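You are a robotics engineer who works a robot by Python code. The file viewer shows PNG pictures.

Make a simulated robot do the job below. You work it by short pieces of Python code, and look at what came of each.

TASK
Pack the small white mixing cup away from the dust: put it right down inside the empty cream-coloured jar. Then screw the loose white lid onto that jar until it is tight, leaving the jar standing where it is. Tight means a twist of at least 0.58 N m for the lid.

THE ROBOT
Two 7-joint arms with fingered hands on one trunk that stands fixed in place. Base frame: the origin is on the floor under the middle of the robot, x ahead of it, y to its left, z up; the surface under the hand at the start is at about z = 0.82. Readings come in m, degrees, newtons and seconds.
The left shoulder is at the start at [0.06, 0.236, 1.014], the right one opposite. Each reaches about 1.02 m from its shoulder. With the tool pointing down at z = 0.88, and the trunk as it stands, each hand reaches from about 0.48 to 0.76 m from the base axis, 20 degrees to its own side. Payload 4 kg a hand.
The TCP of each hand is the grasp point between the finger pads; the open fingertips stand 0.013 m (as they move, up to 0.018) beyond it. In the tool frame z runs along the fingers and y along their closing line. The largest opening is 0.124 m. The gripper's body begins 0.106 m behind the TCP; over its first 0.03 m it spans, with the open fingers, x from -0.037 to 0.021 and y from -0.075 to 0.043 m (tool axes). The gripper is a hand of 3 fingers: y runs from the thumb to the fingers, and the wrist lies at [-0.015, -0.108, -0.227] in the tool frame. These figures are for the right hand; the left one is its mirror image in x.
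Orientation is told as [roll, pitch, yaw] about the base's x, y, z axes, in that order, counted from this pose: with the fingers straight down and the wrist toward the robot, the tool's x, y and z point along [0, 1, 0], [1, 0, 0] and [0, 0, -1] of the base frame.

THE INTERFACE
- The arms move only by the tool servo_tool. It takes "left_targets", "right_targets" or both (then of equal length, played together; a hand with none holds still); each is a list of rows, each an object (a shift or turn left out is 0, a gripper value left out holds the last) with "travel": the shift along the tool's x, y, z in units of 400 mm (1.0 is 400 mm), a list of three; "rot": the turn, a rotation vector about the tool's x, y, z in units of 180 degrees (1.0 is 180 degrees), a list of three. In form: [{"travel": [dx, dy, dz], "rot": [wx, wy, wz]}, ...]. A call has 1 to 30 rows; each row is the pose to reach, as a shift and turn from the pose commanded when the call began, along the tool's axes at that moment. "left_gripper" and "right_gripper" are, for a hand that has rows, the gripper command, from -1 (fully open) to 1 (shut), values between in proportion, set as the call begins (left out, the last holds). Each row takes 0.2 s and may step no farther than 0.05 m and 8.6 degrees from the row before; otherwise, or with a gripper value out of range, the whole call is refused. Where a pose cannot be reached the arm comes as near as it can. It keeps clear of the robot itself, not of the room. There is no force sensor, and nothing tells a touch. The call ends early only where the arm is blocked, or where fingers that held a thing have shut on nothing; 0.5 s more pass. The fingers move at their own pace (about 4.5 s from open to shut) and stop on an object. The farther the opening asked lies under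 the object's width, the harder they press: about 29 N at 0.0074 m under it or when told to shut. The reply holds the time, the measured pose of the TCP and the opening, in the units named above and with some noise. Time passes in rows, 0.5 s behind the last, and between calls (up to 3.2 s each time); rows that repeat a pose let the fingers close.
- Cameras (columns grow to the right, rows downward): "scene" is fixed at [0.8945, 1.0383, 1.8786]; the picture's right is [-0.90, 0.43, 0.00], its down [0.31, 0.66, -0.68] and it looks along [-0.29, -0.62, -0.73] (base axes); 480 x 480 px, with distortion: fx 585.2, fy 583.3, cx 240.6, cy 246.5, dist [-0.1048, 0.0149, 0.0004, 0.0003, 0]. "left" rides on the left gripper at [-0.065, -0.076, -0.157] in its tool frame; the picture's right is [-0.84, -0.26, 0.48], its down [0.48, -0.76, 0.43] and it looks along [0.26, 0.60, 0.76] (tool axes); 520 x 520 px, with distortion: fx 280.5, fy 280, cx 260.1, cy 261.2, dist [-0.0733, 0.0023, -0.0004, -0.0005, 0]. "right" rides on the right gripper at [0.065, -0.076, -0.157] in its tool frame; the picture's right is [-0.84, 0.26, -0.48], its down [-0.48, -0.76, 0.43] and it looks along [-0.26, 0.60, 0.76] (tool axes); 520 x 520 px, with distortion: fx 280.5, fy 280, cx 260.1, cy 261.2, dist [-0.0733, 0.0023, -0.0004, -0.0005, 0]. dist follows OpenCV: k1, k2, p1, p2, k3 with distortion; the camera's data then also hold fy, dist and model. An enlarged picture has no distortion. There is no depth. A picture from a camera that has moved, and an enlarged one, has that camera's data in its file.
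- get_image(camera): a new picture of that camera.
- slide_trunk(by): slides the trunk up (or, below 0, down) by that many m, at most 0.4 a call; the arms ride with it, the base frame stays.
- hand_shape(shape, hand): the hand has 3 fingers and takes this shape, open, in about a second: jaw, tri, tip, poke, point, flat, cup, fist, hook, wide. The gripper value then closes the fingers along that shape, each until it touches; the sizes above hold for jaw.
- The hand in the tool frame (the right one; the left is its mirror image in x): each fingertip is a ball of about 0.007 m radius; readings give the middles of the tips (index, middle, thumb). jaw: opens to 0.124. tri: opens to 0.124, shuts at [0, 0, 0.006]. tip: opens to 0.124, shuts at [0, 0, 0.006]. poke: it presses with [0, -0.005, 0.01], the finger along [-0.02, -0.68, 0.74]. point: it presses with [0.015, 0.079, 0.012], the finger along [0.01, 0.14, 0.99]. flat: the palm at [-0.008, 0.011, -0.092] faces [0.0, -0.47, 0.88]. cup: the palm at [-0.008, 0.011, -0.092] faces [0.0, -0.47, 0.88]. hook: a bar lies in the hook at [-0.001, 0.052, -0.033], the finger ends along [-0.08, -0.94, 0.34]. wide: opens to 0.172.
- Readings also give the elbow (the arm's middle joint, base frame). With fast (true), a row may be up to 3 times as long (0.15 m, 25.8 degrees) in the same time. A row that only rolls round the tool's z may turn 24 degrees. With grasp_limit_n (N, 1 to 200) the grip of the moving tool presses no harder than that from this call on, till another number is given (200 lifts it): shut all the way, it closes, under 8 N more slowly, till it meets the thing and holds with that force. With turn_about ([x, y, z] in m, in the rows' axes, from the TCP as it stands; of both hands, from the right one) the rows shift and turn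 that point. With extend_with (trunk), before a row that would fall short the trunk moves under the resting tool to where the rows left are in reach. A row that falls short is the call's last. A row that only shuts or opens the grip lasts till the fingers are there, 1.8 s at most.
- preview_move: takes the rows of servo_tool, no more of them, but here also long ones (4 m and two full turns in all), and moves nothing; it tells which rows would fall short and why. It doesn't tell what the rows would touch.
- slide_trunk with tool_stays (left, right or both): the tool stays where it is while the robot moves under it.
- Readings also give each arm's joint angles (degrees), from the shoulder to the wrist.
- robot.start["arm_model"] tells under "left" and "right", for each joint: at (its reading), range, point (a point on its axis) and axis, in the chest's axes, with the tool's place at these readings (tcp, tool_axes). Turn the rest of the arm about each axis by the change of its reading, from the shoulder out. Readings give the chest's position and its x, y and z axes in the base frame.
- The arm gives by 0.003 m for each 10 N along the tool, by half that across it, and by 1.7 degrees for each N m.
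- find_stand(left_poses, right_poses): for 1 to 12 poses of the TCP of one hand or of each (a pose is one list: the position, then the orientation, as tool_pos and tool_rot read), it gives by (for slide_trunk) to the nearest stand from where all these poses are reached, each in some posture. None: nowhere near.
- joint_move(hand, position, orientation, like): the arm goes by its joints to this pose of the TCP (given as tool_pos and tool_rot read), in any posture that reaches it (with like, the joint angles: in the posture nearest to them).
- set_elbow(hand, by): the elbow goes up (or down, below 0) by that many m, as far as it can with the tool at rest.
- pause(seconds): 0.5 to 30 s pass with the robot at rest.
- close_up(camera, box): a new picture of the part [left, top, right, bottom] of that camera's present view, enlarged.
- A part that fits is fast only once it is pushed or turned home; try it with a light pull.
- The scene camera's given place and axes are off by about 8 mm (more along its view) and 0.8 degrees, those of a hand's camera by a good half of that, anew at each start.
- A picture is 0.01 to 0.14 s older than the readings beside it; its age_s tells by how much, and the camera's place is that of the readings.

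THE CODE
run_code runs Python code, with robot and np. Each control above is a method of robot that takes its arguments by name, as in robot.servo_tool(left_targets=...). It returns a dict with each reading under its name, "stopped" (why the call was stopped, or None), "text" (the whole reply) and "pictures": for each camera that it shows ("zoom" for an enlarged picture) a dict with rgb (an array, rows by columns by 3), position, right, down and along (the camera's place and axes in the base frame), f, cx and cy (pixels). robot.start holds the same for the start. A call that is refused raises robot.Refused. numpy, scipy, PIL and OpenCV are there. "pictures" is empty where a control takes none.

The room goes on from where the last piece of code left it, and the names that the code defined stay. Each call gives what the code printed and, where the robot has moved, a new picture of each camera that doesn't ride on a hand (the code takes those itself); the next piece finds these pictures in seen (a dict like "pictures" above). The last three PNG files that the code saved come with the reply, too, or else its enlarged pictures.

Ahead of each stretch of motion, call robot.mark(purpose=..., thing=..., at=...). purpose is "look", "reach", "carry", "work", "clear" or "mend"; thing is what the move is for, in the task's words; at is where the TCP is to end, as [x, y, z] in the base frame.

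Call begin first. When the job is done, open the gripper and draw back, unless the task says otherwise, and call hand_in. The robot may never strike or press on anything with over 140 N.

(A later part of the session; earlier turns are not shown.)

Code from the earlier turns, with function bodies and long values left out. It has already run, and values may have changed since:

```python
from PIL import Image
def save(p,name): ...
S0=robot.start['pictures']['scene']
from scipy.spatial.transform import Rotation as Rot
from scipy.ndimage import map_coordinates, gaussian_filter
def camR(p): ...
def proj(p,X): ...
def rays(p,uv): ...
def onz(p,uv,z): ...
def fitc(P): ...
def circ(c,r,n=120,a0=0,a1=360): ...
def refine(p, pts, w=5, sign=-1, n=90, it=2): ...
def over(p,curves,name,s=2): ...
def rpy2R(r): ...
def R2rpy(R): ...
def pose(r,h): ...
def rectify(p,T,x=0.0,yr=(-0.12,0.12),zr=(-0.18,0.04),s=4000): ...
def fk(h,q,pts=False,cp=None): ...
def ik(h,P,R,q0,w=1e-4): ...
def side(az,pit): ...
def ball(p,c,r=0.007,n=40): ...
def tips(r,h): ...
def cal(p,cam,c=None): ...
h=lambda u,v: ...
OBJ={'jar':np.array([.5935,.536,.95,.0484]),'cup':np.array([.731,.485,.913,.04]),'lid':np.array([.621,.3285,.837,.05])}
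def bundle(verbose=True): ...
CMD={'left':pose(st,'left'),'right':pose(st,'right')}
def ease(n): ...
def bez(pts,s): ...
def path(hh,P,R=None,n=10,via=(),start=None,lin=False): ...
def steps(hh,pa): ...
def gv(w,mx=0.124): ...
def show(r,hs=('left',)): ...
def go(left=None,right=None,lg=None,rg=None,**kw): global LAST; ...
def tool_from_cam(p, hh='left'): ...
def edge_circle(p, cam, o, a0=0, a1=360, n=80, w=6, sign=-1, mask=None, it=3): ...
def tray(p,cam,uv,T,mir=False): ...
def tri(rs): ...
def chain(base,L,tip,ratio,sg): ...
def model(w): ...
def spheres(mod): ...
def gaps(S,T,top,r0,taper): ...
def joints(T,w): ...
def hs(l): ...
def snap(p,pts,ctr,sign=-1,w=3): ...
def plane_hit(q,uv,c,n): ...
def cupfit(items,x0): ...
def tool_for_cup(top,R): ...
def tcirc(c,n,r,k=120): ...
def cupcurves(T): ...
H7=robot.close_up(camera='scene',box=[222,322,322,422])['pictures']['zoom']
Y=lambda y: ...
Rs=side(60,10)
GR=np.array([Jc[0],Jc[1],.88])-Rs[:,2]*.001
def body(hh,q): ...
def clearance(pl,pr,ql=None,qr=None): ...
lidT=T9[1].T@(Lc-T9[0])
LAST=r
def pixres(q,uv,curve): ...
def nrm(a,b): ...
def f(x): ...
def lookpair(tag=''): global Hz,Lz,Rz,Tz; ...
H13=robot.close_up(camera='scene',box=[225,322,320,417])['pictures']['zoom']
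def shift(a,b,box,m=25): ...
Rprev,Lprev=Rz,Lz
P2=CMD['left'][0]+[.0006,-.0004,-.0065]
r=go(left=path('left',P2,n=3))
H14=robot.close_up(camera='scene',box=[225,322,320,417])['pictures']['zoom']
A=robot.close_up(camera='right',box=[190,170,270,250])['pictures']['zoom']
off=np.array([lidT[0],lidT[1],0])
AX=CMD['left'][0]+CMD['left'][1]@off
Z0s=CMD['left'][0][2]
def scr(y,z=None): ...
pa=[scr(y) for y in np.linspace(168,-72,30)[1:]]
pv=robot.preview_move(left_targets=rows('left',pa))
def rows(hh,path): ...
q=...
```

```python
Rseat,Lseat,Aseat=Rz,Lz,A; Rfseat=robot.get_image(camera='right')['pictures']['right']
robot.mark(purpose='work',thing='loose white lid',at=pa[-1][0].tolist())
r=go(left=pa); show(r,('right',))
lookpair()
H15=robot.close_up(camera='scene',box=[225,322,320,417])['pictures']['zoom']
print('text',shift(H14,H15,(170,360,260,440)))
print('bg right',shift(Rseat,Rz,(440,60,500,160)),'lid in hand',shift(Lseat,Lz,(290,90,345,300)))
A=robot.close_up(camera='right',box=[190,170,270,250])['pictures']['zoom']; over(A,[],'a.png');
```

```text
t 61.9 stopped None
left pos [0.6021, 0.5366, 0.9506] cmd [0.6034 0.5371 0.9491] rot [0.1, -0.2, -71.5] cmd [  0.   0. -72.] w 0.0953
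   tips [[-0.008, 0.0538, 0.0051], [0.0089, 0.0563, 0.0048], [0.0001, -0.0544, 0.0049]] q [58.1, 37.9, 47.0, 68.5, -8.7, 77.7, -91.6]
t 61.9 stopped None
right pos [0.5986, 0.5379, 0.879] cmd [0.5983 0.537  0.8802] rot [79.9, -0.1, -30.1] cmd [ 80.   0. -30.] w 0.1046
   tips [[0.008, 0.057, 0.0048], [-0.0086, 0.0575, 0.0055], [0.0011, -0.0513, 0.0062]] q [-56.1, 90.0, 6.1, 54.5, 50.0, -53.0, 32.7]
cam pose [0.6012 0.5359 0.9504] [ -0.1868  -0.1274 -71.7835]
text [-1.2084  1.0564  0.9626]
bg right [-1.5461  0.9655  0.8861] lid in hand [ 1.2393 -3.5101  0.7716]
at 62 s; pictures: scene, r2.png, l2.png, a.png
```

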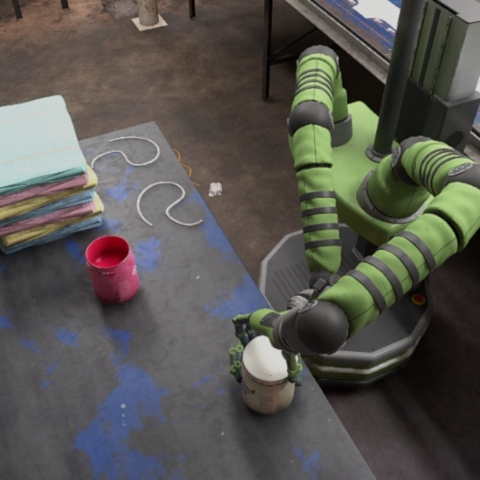

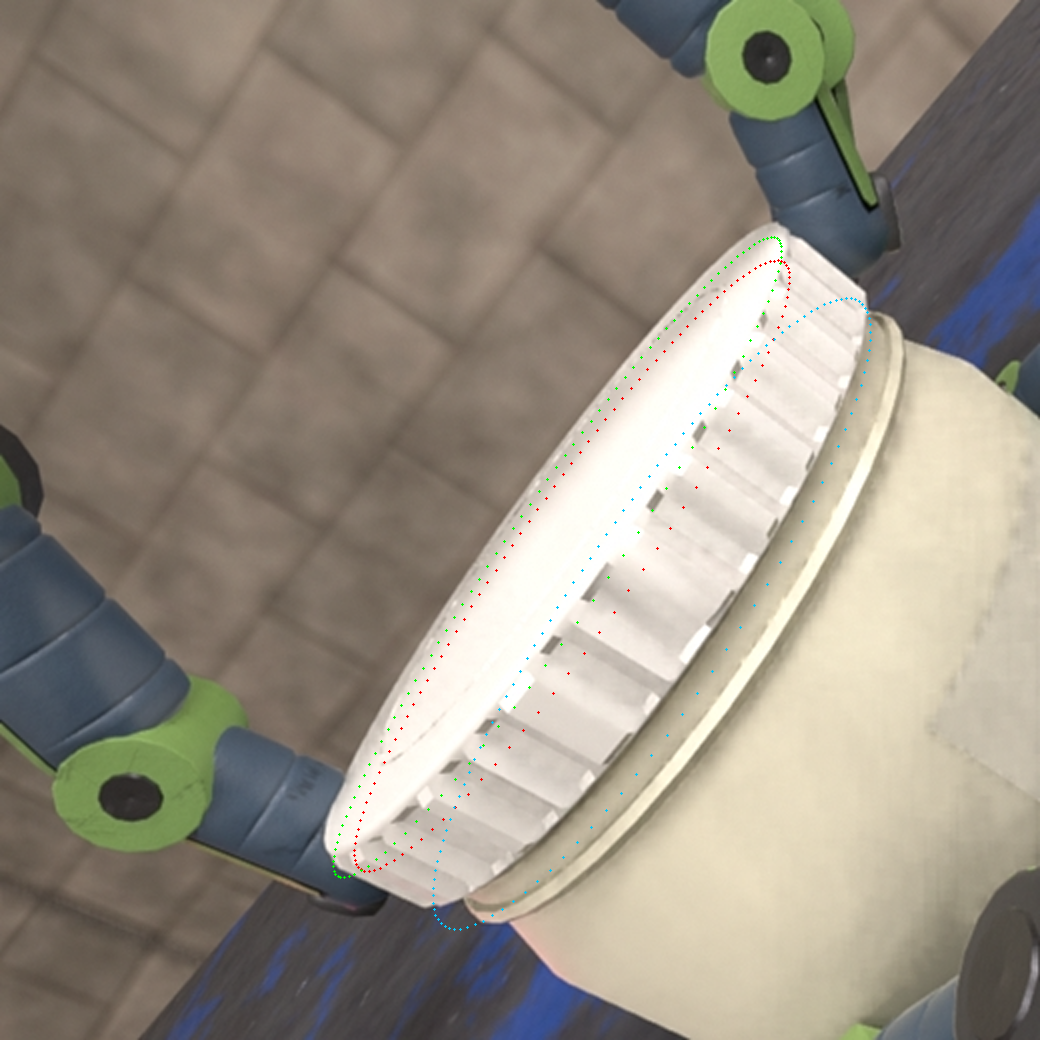

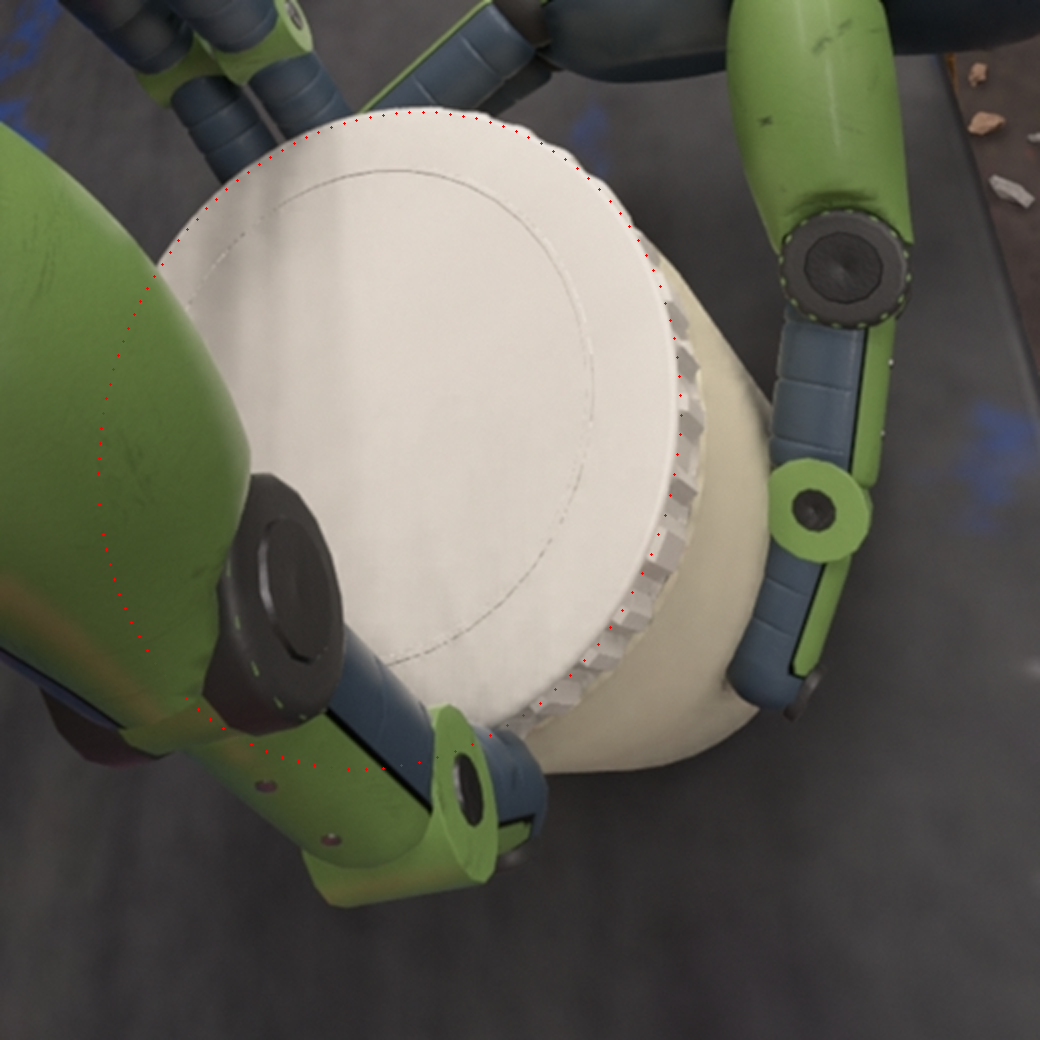

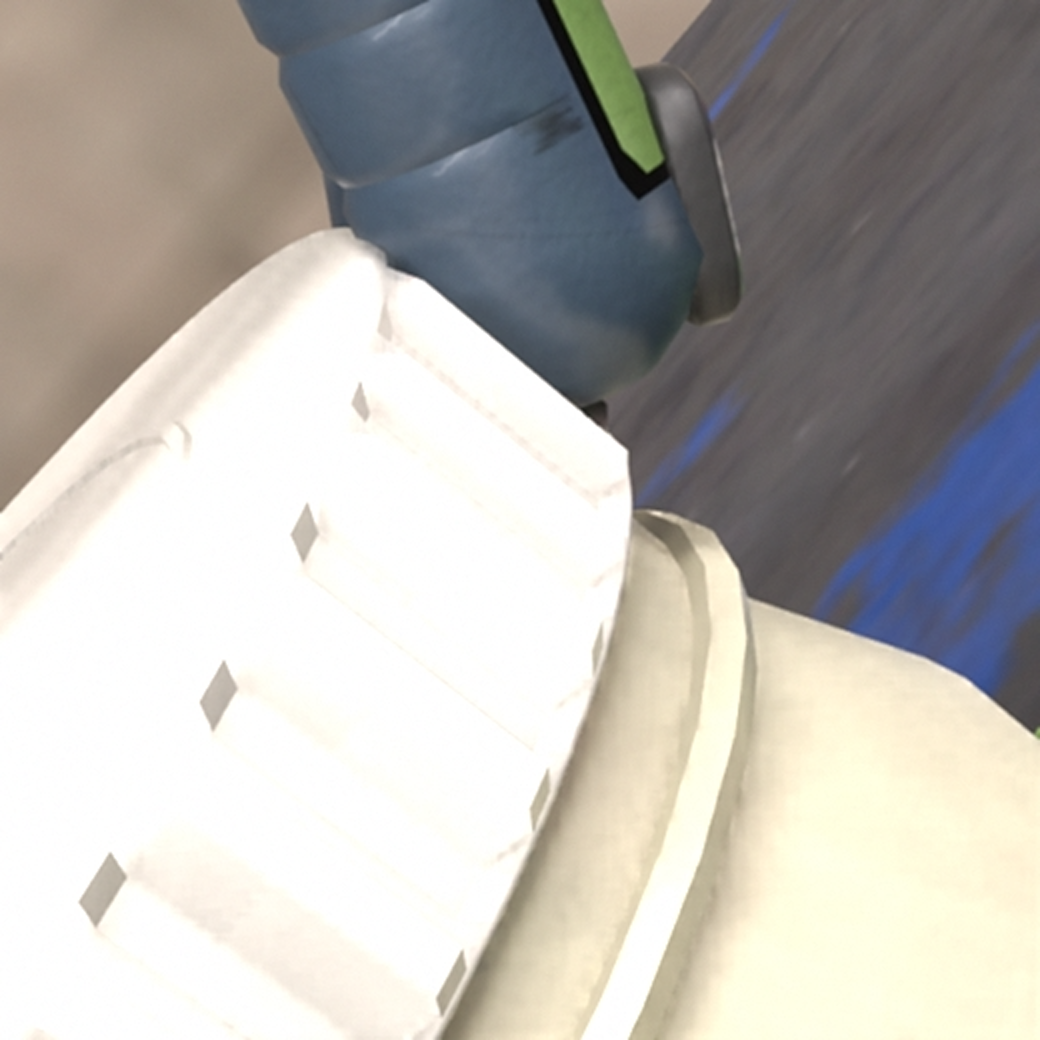

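```python
def ribs(p,a0=-150,a1=-60):
    # brightness along the lid's ribs, by angle in the tool frame
    T=tool_from_cam(p); q=cal(p,'left'); g=np.asarray(p['rgb']).astype(float).mean(2)
    a=np.radians(np.arange(175,255,.1)); v=0
    for dz in (.003,.005,.007,.009):
        X=np.c_[lidT[0]+.0505*np.cos(a),lidT[1]+.0505*np.sin(a),np.full(len(a),lidT[2]+dz)]@T[1].T+T[0]; uv=proj(q,X); v=v+map_coordinates(g,[uv[:,1],uv[:,0]],order=1)
    return v-gaussian_filter(v,60)
def slip(p0,p1,m=200):
    a,b=ribs(p0),ribs(p1); n=len(a); cs=[np.corrcoef(a[max(0,-k):n-max(0,k)],b[max(0,k):n-max(0,-k)])[0,1] for k in range(-m,m+1)]
    return (np.argmax(cs)-m)/10,round(max(cs),2)
def state():
    Lq=robot.close_up(camera='left',box=[190,230,420,480])['pictures']['zoom']; Rq=robot.get_image(camera='right')['pictures']['right']
    yc=R2rpy(CMD['left'][1])[2]; w=lambda a:(a+180)%360-180
    lag=np.mean([w(LAST['left_tool_rot'][2]-yc),w(R2rpy(tool_from_cam(Lq)[1])[2]-yc)])
    rl=np.mean([LAST['right_tool_rot'][2],R2rpy(tool_from_cam(Rq,'right')[1])[2]])+30
    print('left lag %.2f right give %.2f'%(lag,rl),'slip',slip(Lref,Lq)); return lag,rl,Lq,Rq
Lref=Lz; print(slip(Lseat,Lz))
y=-72
for y2 in (-97,-122):
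    r=go(left=[scr(v) for v in np.linspace(y,y2,4)[1:]]); y=y2
    lag,rl,Lq,Rq=state()
    if r['stopped'] or lag>.8 or abs(slip(Lref,Lq)[0])>2.5: break
show(r,('right',)); lookpair()
A=robot.close_up(camera='right',box=[190,170,270,250])['pictures']['zoom']; over(A,[],'a.png');
```

```text
(np.float64(-2.5), np.float64(0.63))
t 63.1 stopped None
left pos [0.6034, 0.5349, 0.9484] cmd [0.6032 0.5365 0.9489] rot [0.0, -0.1, -95.6] cmd [  0.   0. -97.] w 0.0952
   tips [[-0.0064, 0.0547, 0.0044], [0.0098, 0.055, 0.0043], [-0.0031, -0.0551, 0.0042]] q [51.3, 44.7, 47.3, 56.6, -15.6, 96.6, -107.7]
left lag 1.32 right give -1.29 slip (np.float64(-4.3), np.float64(0.91))
t 63.1 stopped None
right pos [0.5982, 0.5375, 0.879] cmd [0.5983 0.537  0.8802] rot [79.9, -0.2, -31.3] cmd [ 80.   0. -30.] w 0.1046
   tips [[0.0076, 0.0584, 0.005], [-0.0091, 0.0584, 0.0047], [0.0011, -0.0513, 0.0062]] q [-56.5, 90.4, 6.4, 53.8, 51.3, -54.0, 31.7]
cam pose [0.6017 0.5353 0.949 ] [ -0.1818  -0.0243 -95.7518]
at 63 s; pictures: scene, r2.png, l2.png, a.png
```

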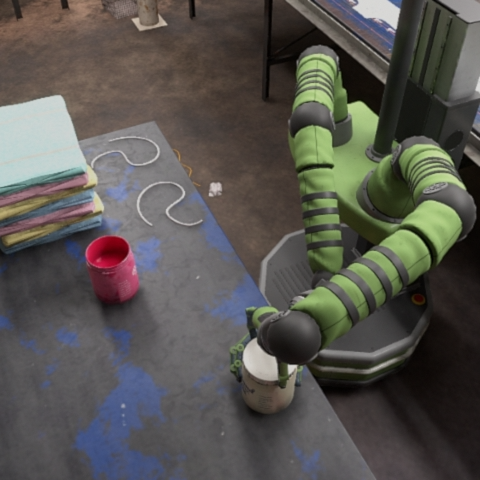

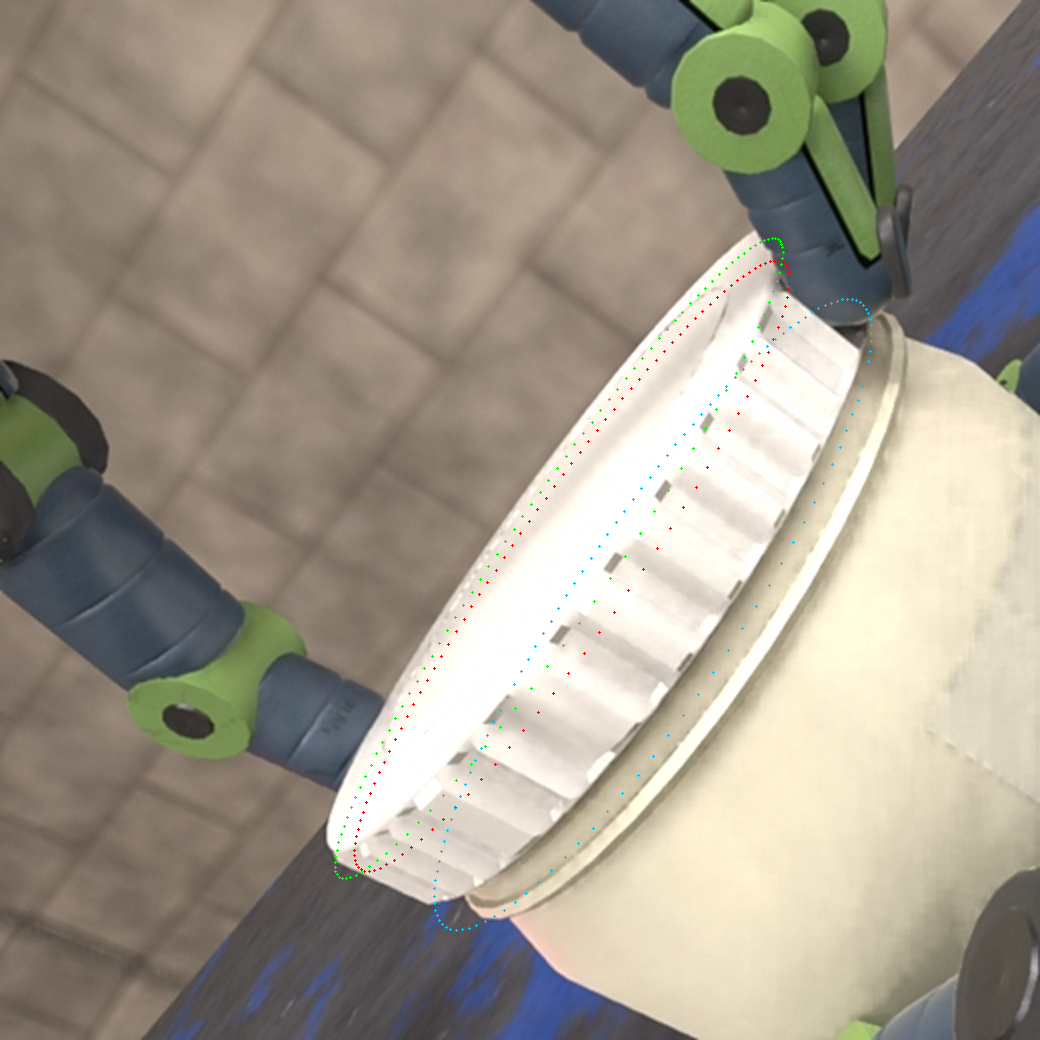

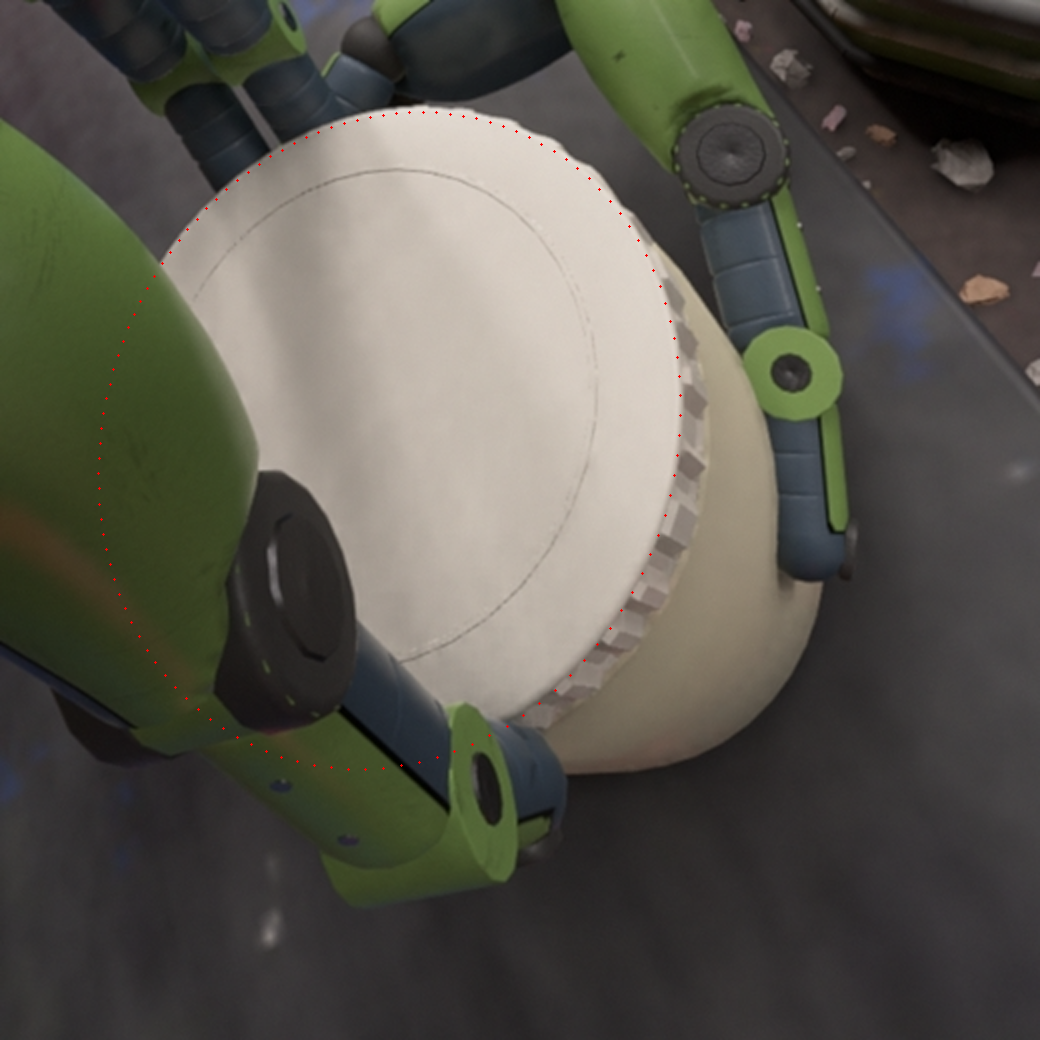

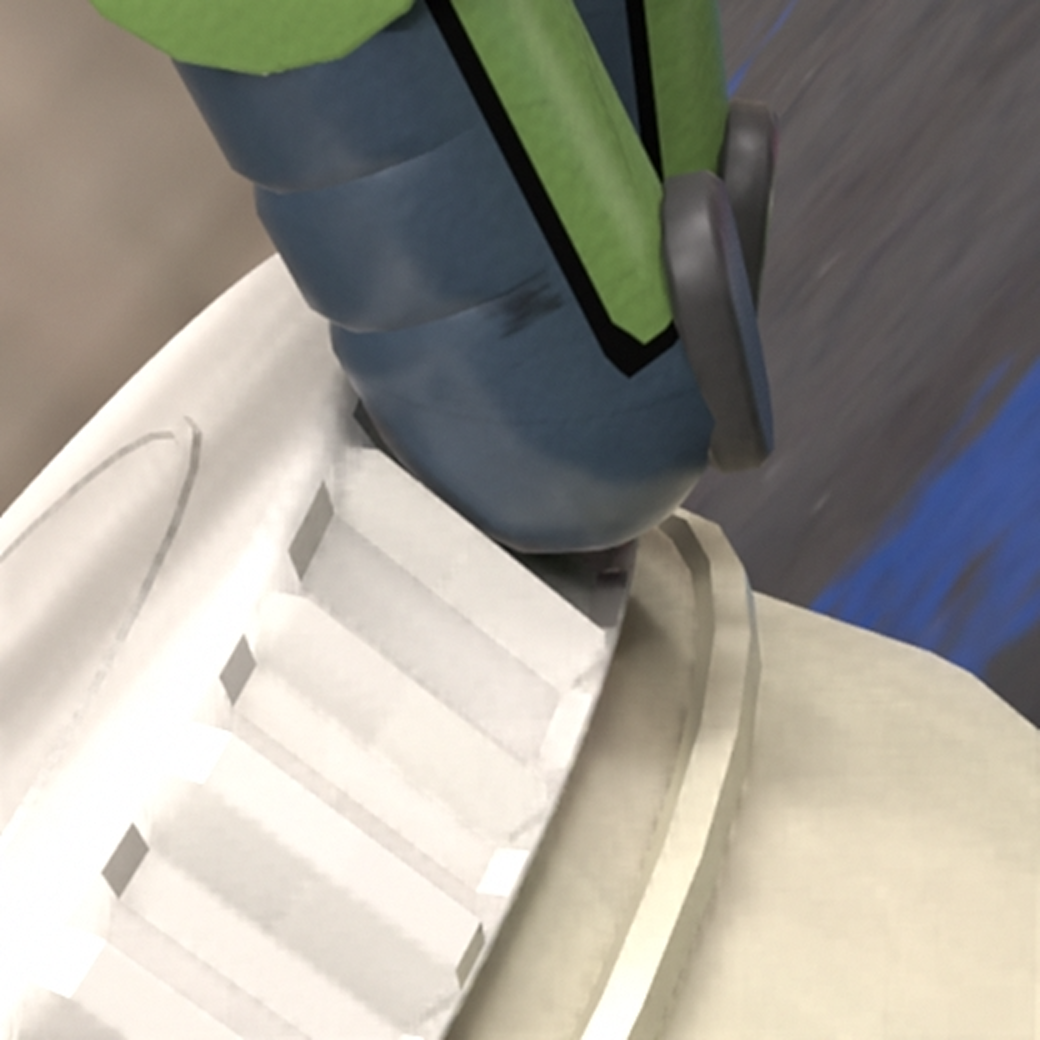

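```python
Lb=Lq; Rb=Rz
r=go(left=[scr(-99.5),scr(-102)]); y=-102
lag,rl,Lq,Rq=state(); print('further slip',slip(Lb,Lq)); show(r,('right',)); lookpair()
```

```text
t 64.0 stopped None
left pos [0.6036, 0.535, 0.9485] cmd [0.6031 0.5364 0.9489] rot [0.2, -0.1, -100.0] cmd [   0.    0. -102.] w 0.0952
   tips [[-0.0066, 0.0547, 0.0045], [0.0098, 0.055, 0.0043], [-0.0025, -0.0555, 0.0049]] q [50.0, 45.8, 47.2, 54.7, -17.0, 99.7, -110.9]
left lag 2.00 right give -1.61 slip (np.float64(-3.9), np.float64(0.92))
further slip (np.float64(0.5), np.float64(0.98))
t 64.0 stopped None
right pos [0.5986, 0.5375, 0.879] cmd [0.5983 0.537  0.8802] rot [79.9, -0.2, -31.6] cmd [ 80.   0. -30.] w 0.1046
   tips [[0.0076, 0.0584, 0.005], [-0.0091, 0.0584, 0.0047], [0.0011, -0.0513, 0.0062]] q [-56.5, 90.6, 6.5, 53.4, 51.7, -54.3, 31.4]
cam pose [0.6021 0.5354 0.9503] [ -0.122    0.0311 -99.9925]
at 64 s; pictures: scene, r2.png, l2.png
```

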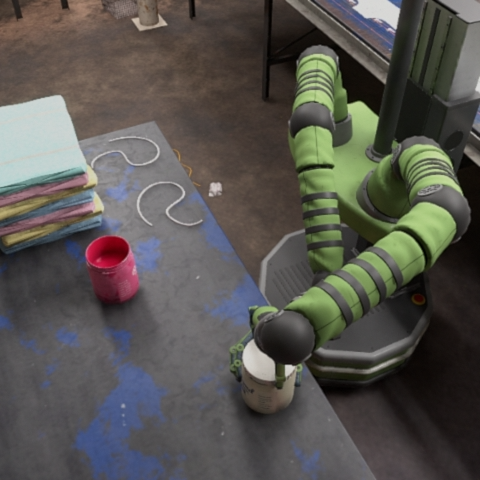

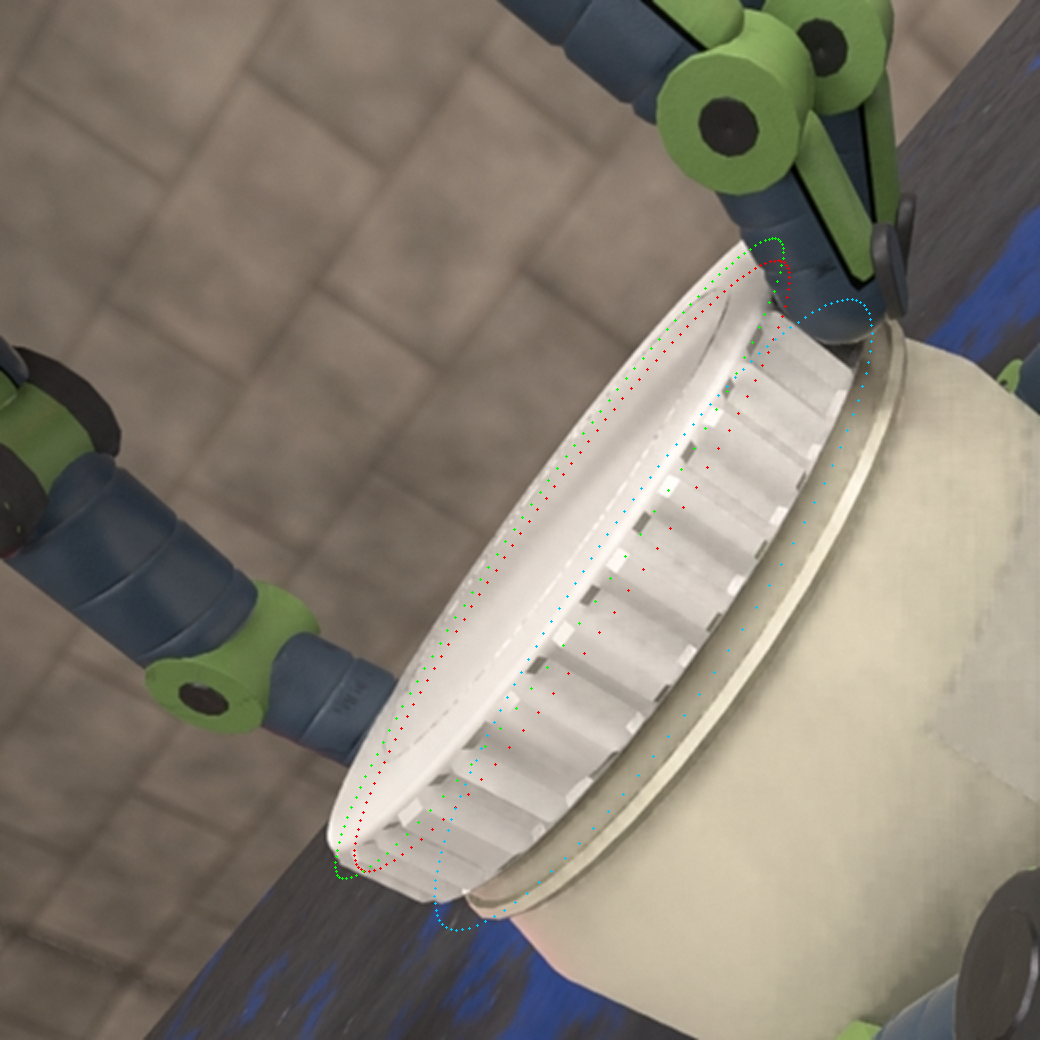

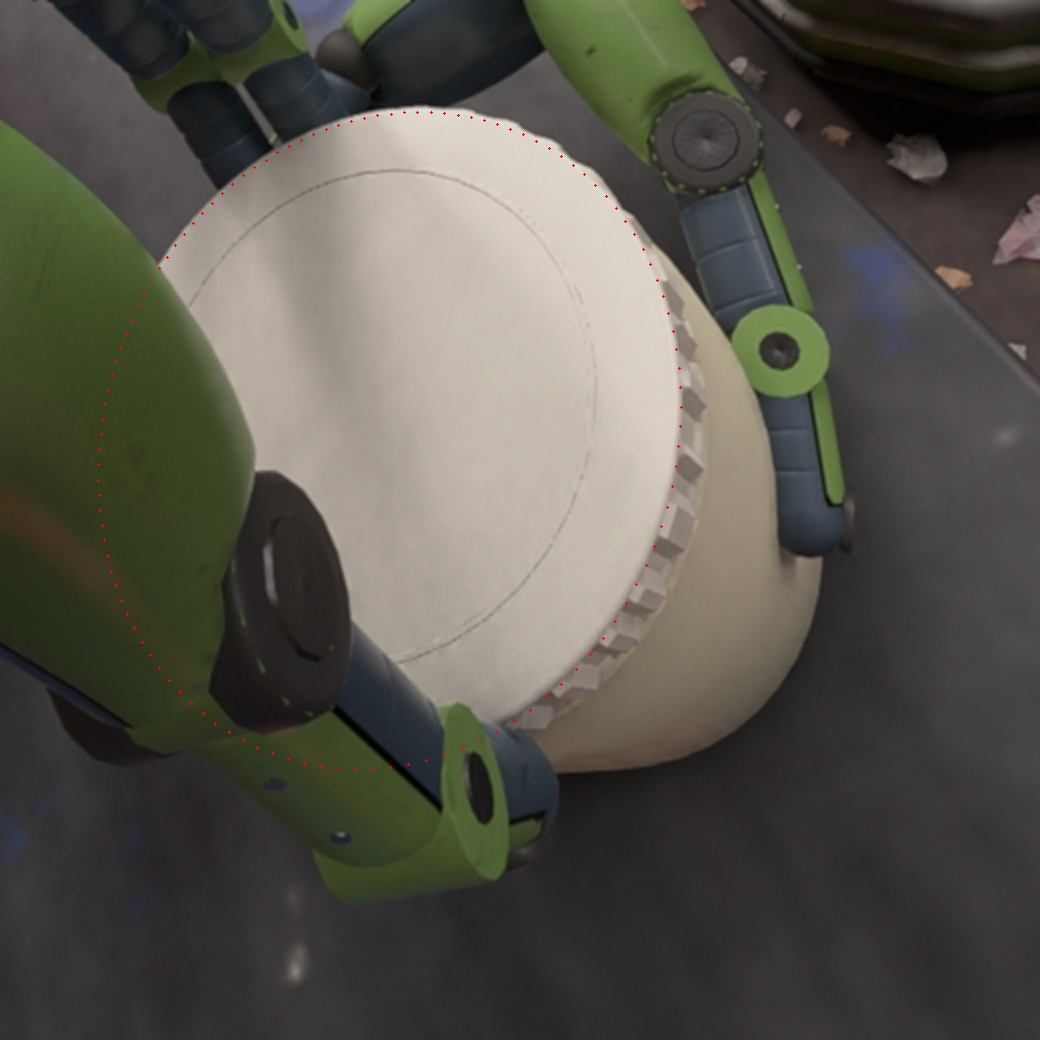

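```python
PL=CMD['left'][0]+[-.01,0,.13]; PR=GR-Rs[:,2]*.16+[0,0,.01]
pl=path('left',PL,n=8,via=[CMD['left'][0]+[0,0,.06]]); pr=path('right',PR,n=8)
pv=robot.preview_move(left_targets=rows('left',pl),right_targets=rows('right',pr)); print(pv['text'])
if 'every row' not in pv['text']:
    pl=path('left',PL,Y(-80),n=8,via=[CMD['left'][0]+[0,0,.06]])
    pv=robot.preview_move(left_targets=rows('left',pl),right_targets=rows('right',pr)); print(pv['text'])
assert 'every row' in pv['text']
robot.mark(purpose='clear',thing='loose white lid',at=PL.tolist())
r=go(left=[CMD['left']],right=[CMD['right']],lg=-1,rg=-1)
assert r['left_gripper_width']>.114 and r['right_gripper_width']>.116
Ropen=robot.close_up(camera='right',box=[40,140,280,380])['pictures']['zoom']
r=go(left=pl,right=pr)
Hf=robot.close_up(camera='scene',box=[222,322,322,422])['pictures']['zoom']
Image.fromarray(np.hstack([over(H7,[],None),over(Hf,[],None)])).save('h2.png')
Image.fromarray(np.hstack([over(Rz,[],None),over(Ropen,[],None)])).save('r2.png')
Rf=robot.get_image(camera='right')['pictures']['right']; over(Rf,[],'a.png');
```

```text
left hand would fall short: row 8 (row 8: joint 6 at its end (1 is at the shoulder); short by 0.006 m and 0.0 degrees; the last pose is in reach with the trunk moved by 0.15 m; with extend_with the robot looks for a place from which the rows are in reach)
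left fingertips at the last pose, as now bent (base frame): [[0.574, 0.483, 1.074], [0.591, 0.479, 1.073], [0.602, 0.59, 1.074]]
right fingertips at the last pose, as now bent (base frame): [[0.573, 0.377, 0.925], [0.571, 0.375, 0.908], [0.478, 0.432, 0.918]]
every row is in reach
left fingertips at the last pose, as now bent (base frame): [[0.595, 0.48, 1.074], [0.612, 0.483, 1.073], [0.581, 0.589, 1.074]]
right fingertips at the last pose, as now bent (base frame): [[0.573, 0.377, 0.925], [0.571, 0.375, 0.908], [0.478, 0.432, 0.918]]
t 65.8 stopped None
left pos [0.6022, 0.5355, 0.9484] cmd [0.6031 0.5364 0.9489] rot [0.2, -0.1, -102.1] cmd [   0.    0. -102.] w 0.1169
   tips [[-0.007, 0.0705, 0.005], [0.0089, 0.0693, 0.0051], [-0.0004, -0.0687, 0.0025]] q [49.5, 46.3, 47.2, 54.0, -17.7, 101.1, -112.4]
right pos [0.5985, 0.5379, 0.8791] cmd [0.5983 0.537  0.8802] rot [79.9, 0.0, -29.9] cmd [ 80.   0. -30.] w 0.1186
   tips [[0.0079, 0.0686, 0.0047], [-0.0094, 0.0689, 0.0053], [0.0003, -0.0689, 0.001]] q [-56.1, 89.9, 6.1, 54.7, 49.9, -52.9, 32.9]
t 68.7 stopped None
left pos [0.5916, 0.5351, 1.0792] cmd [0.5931 0.5364 1.0789] rot [0.0, 0.3, -79.9] cmd [  0.   0. -80.] w 0.1169
   tips [[-0.007, 0.0705, 0.005], [0.0089, 0.0693, 0.0051], [-0.0004, -0.0687, 0.0025]] q [50.8, 35.9, 49.2, 51.8, -9.7, 98.8, -91.4]
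right pos [0.5193, 0.4022, 0.9186] cmd [0.5195 0.4006 0.918 ] rot [80.0, -0.2, -30.1] cmd [ 80.   0. -30.] w 0.1186
   tips [[0.0079, 0.0686, 0.0047], [-0.0094, 0.0689, 0.0053], [0.0003, -0.0689, 0.001]] q [-55.2, 67.6, 6.0, 99.2, 42.4, -68.5, 51.2]
at 71 s; pictures: scene, h2.png, a.png
```

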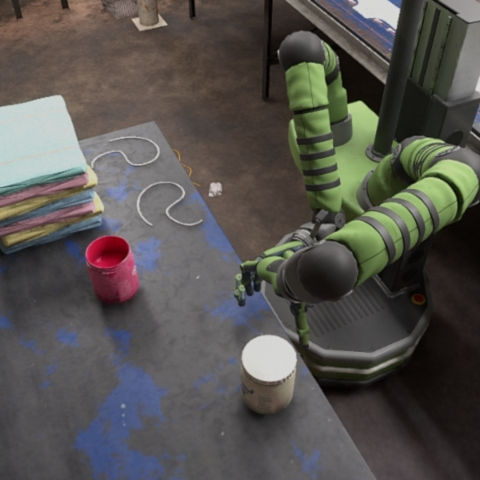

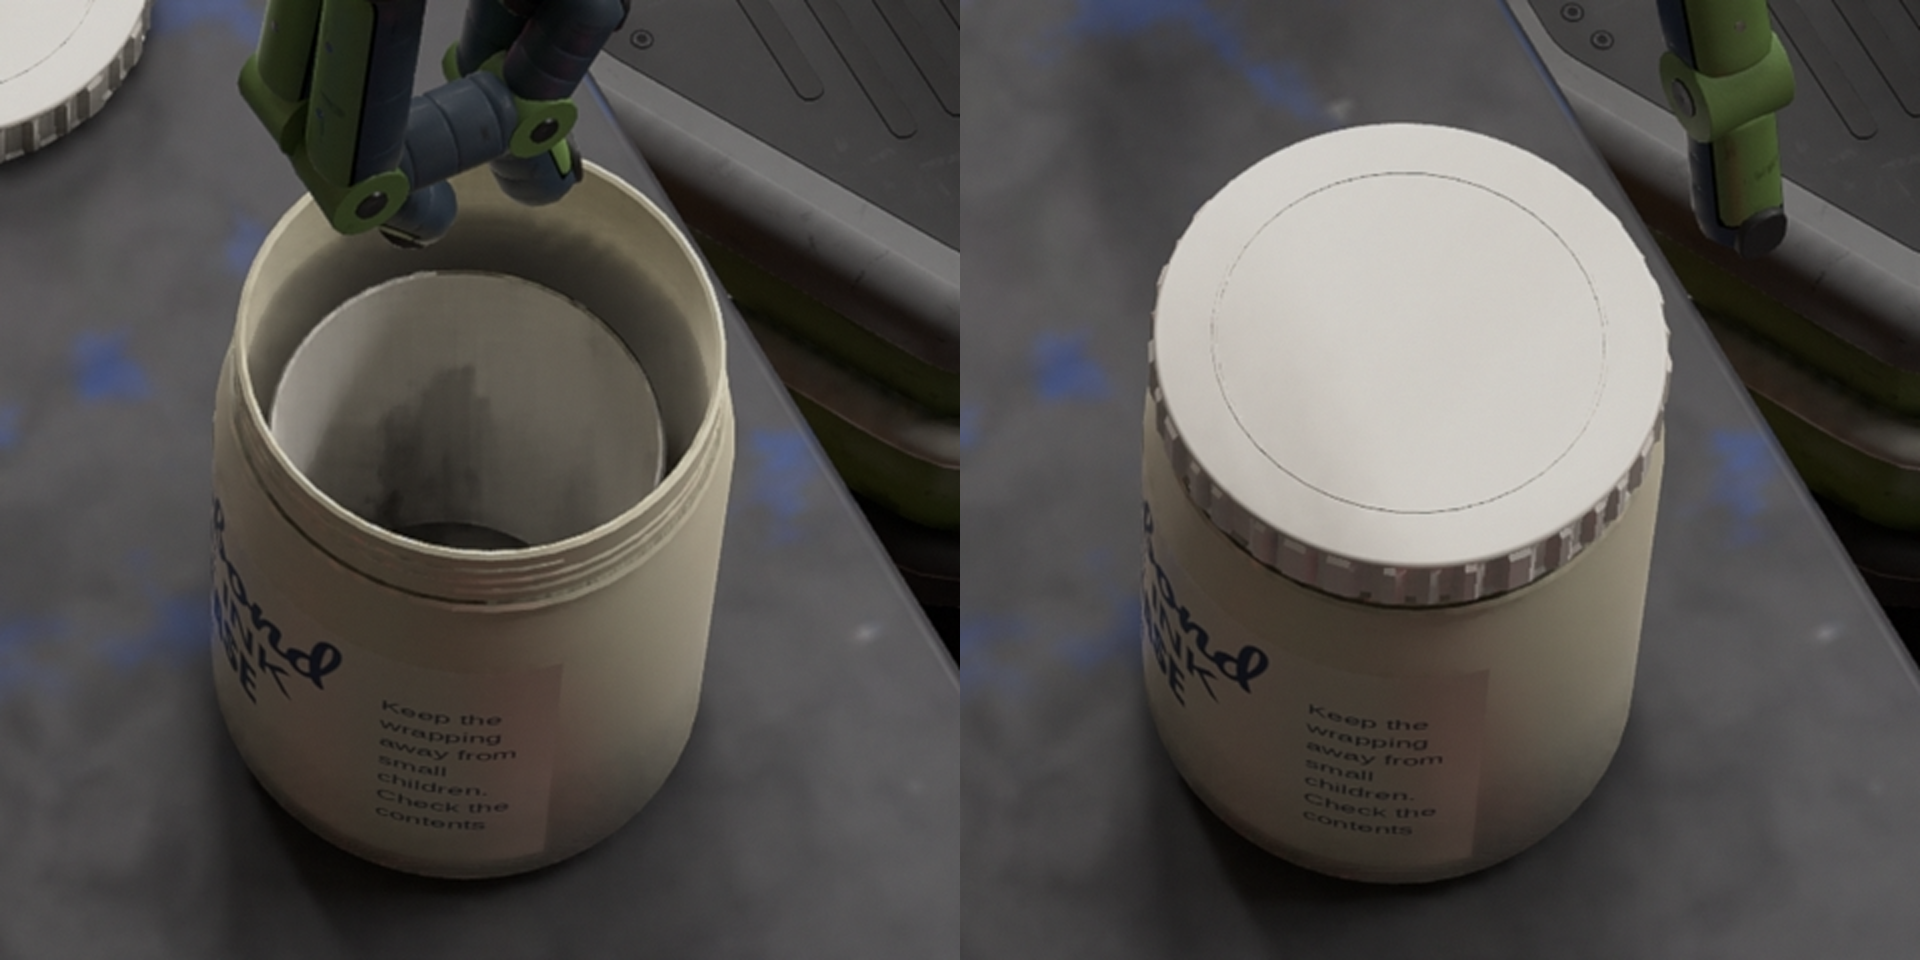

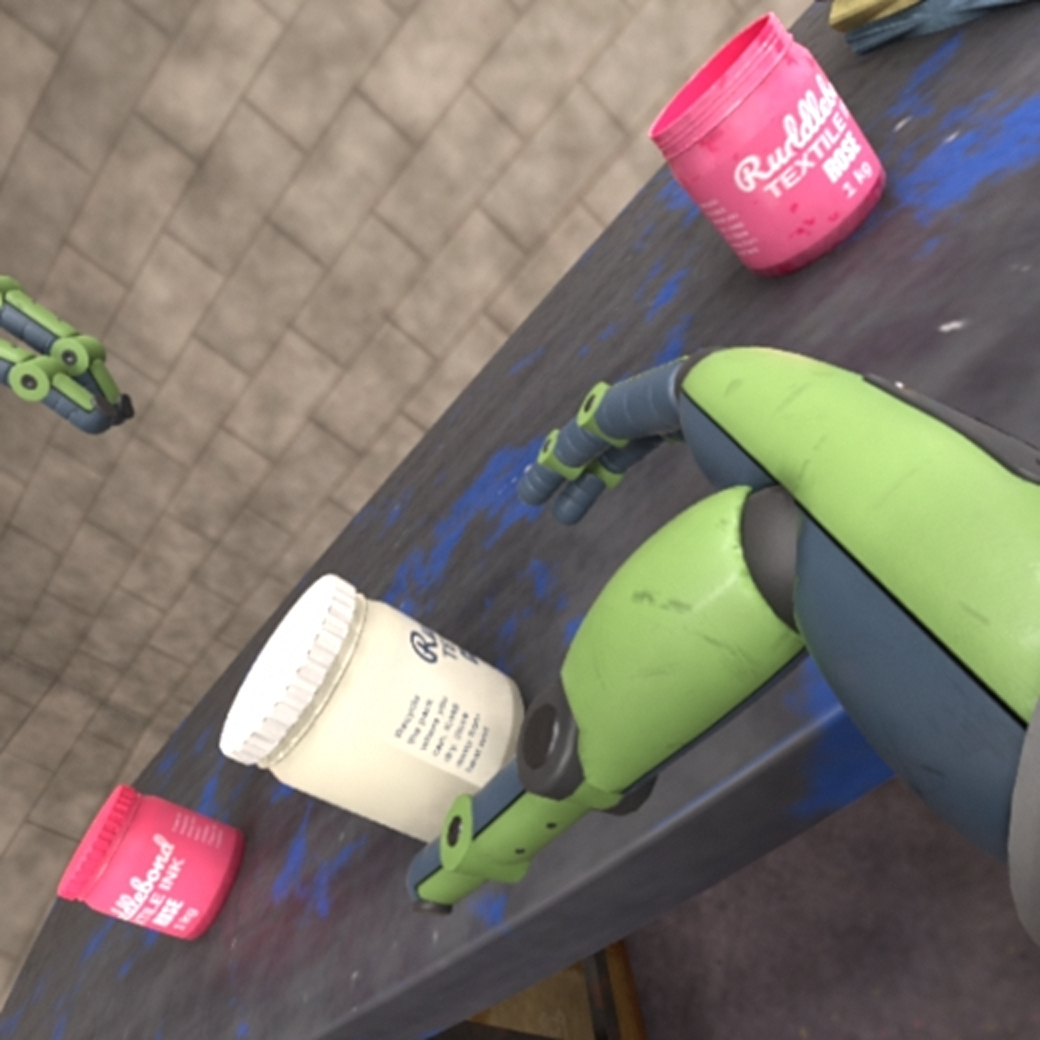

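View /workdir/runs/start0/r2.png

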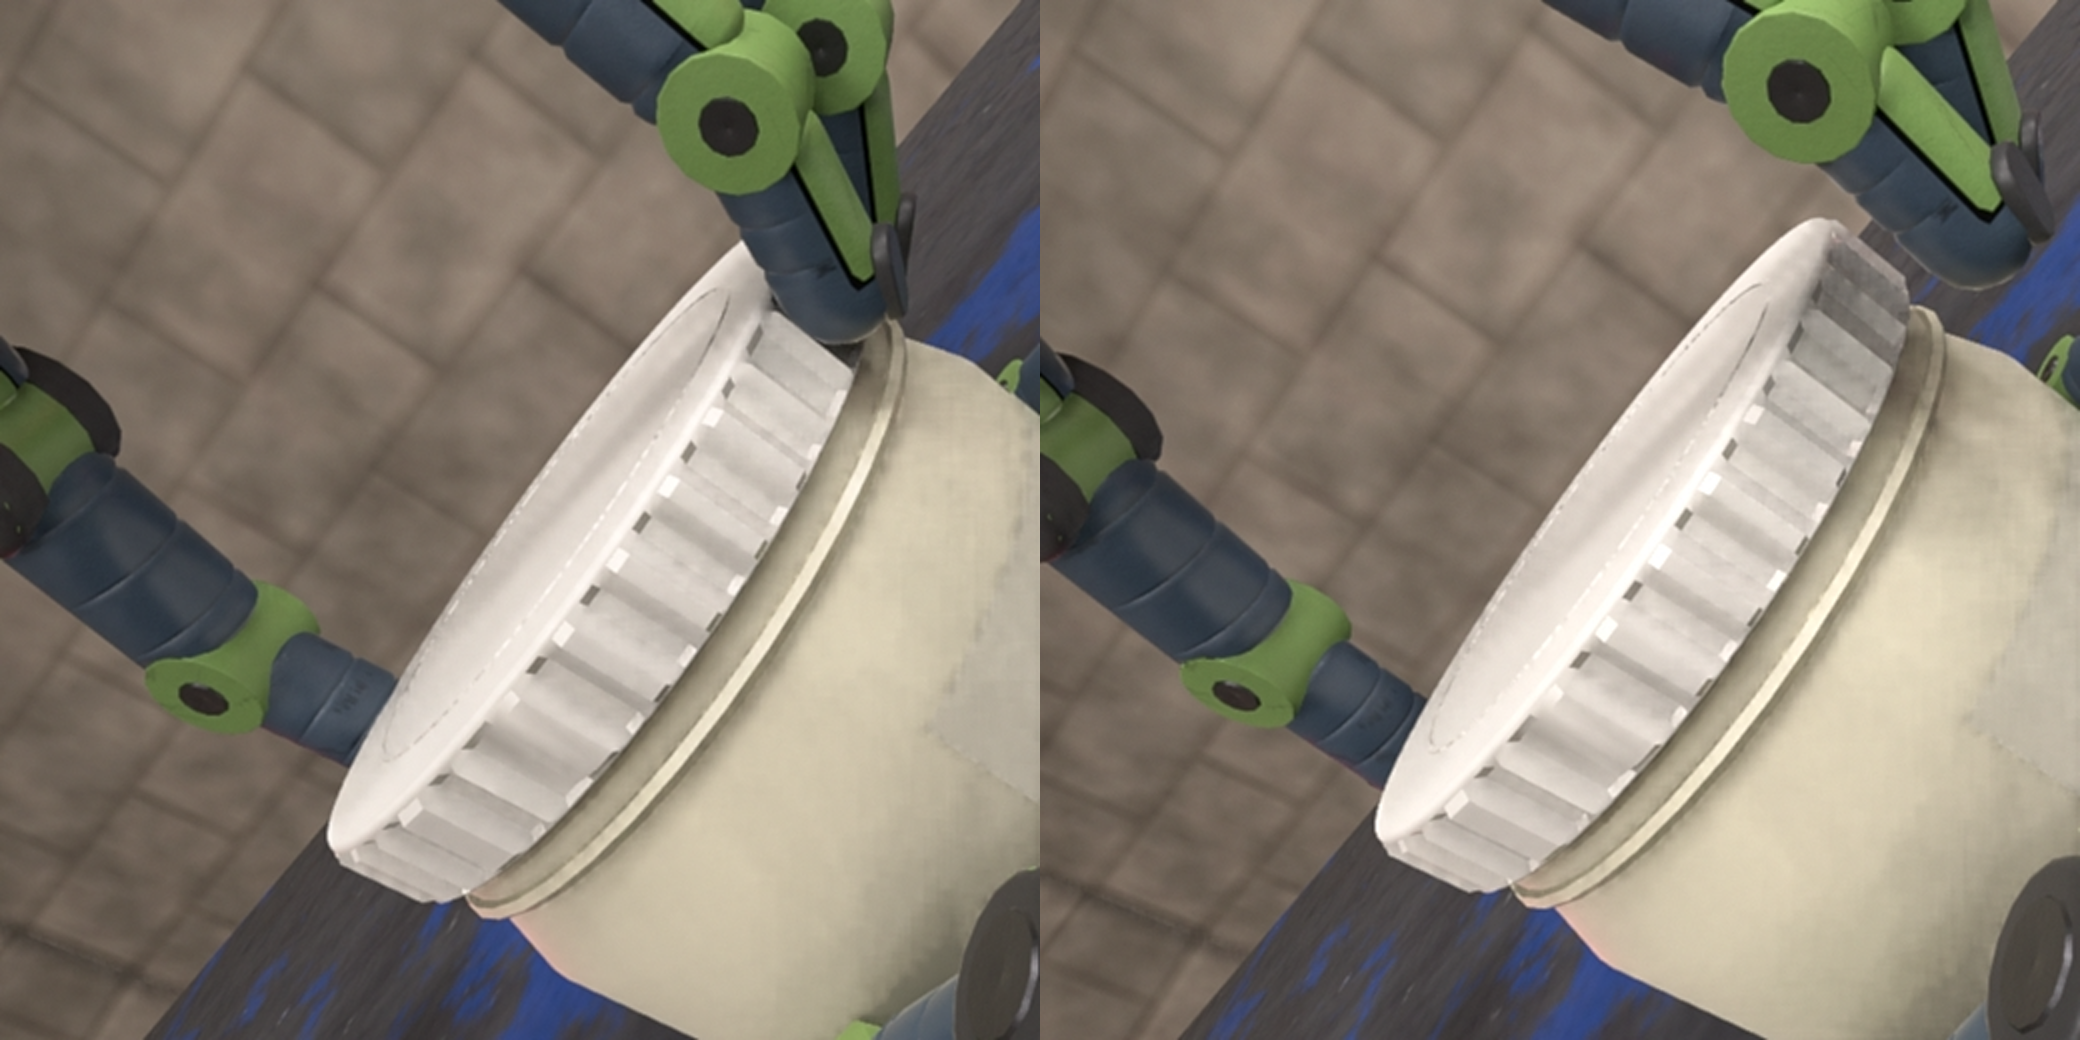

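```python
uv,o=edge_circle(Hf,'scene',[.604,.536,.951,.05],w=8); print(o,len(uv),'moved',np.linalg.norm(o[:2]-OBJ['jar'][:2]))
Sf=robot.get_image(camera='scene')['pictures']['scene']
print('red',shift(S0,Sf,(82,232,142,306),8),'towels',shift(S0,Sf,(10,140,100,240),8),'cord',shift(S0,Sf,(135,178,205,228),8))
```

```text
[0.6043 0.5358 0.951  0.0501] 75 moved 0.004495229331521824
red [-0.0117 -0.0048  0.9966] towels [-0.0047  0.0125  0.9983] cord [-0.1143 -0.0899  0.9779]
at 73 s; pictures: none, as the robot has not moved
```

Request:
hand_in()

```text
Handed in.
```

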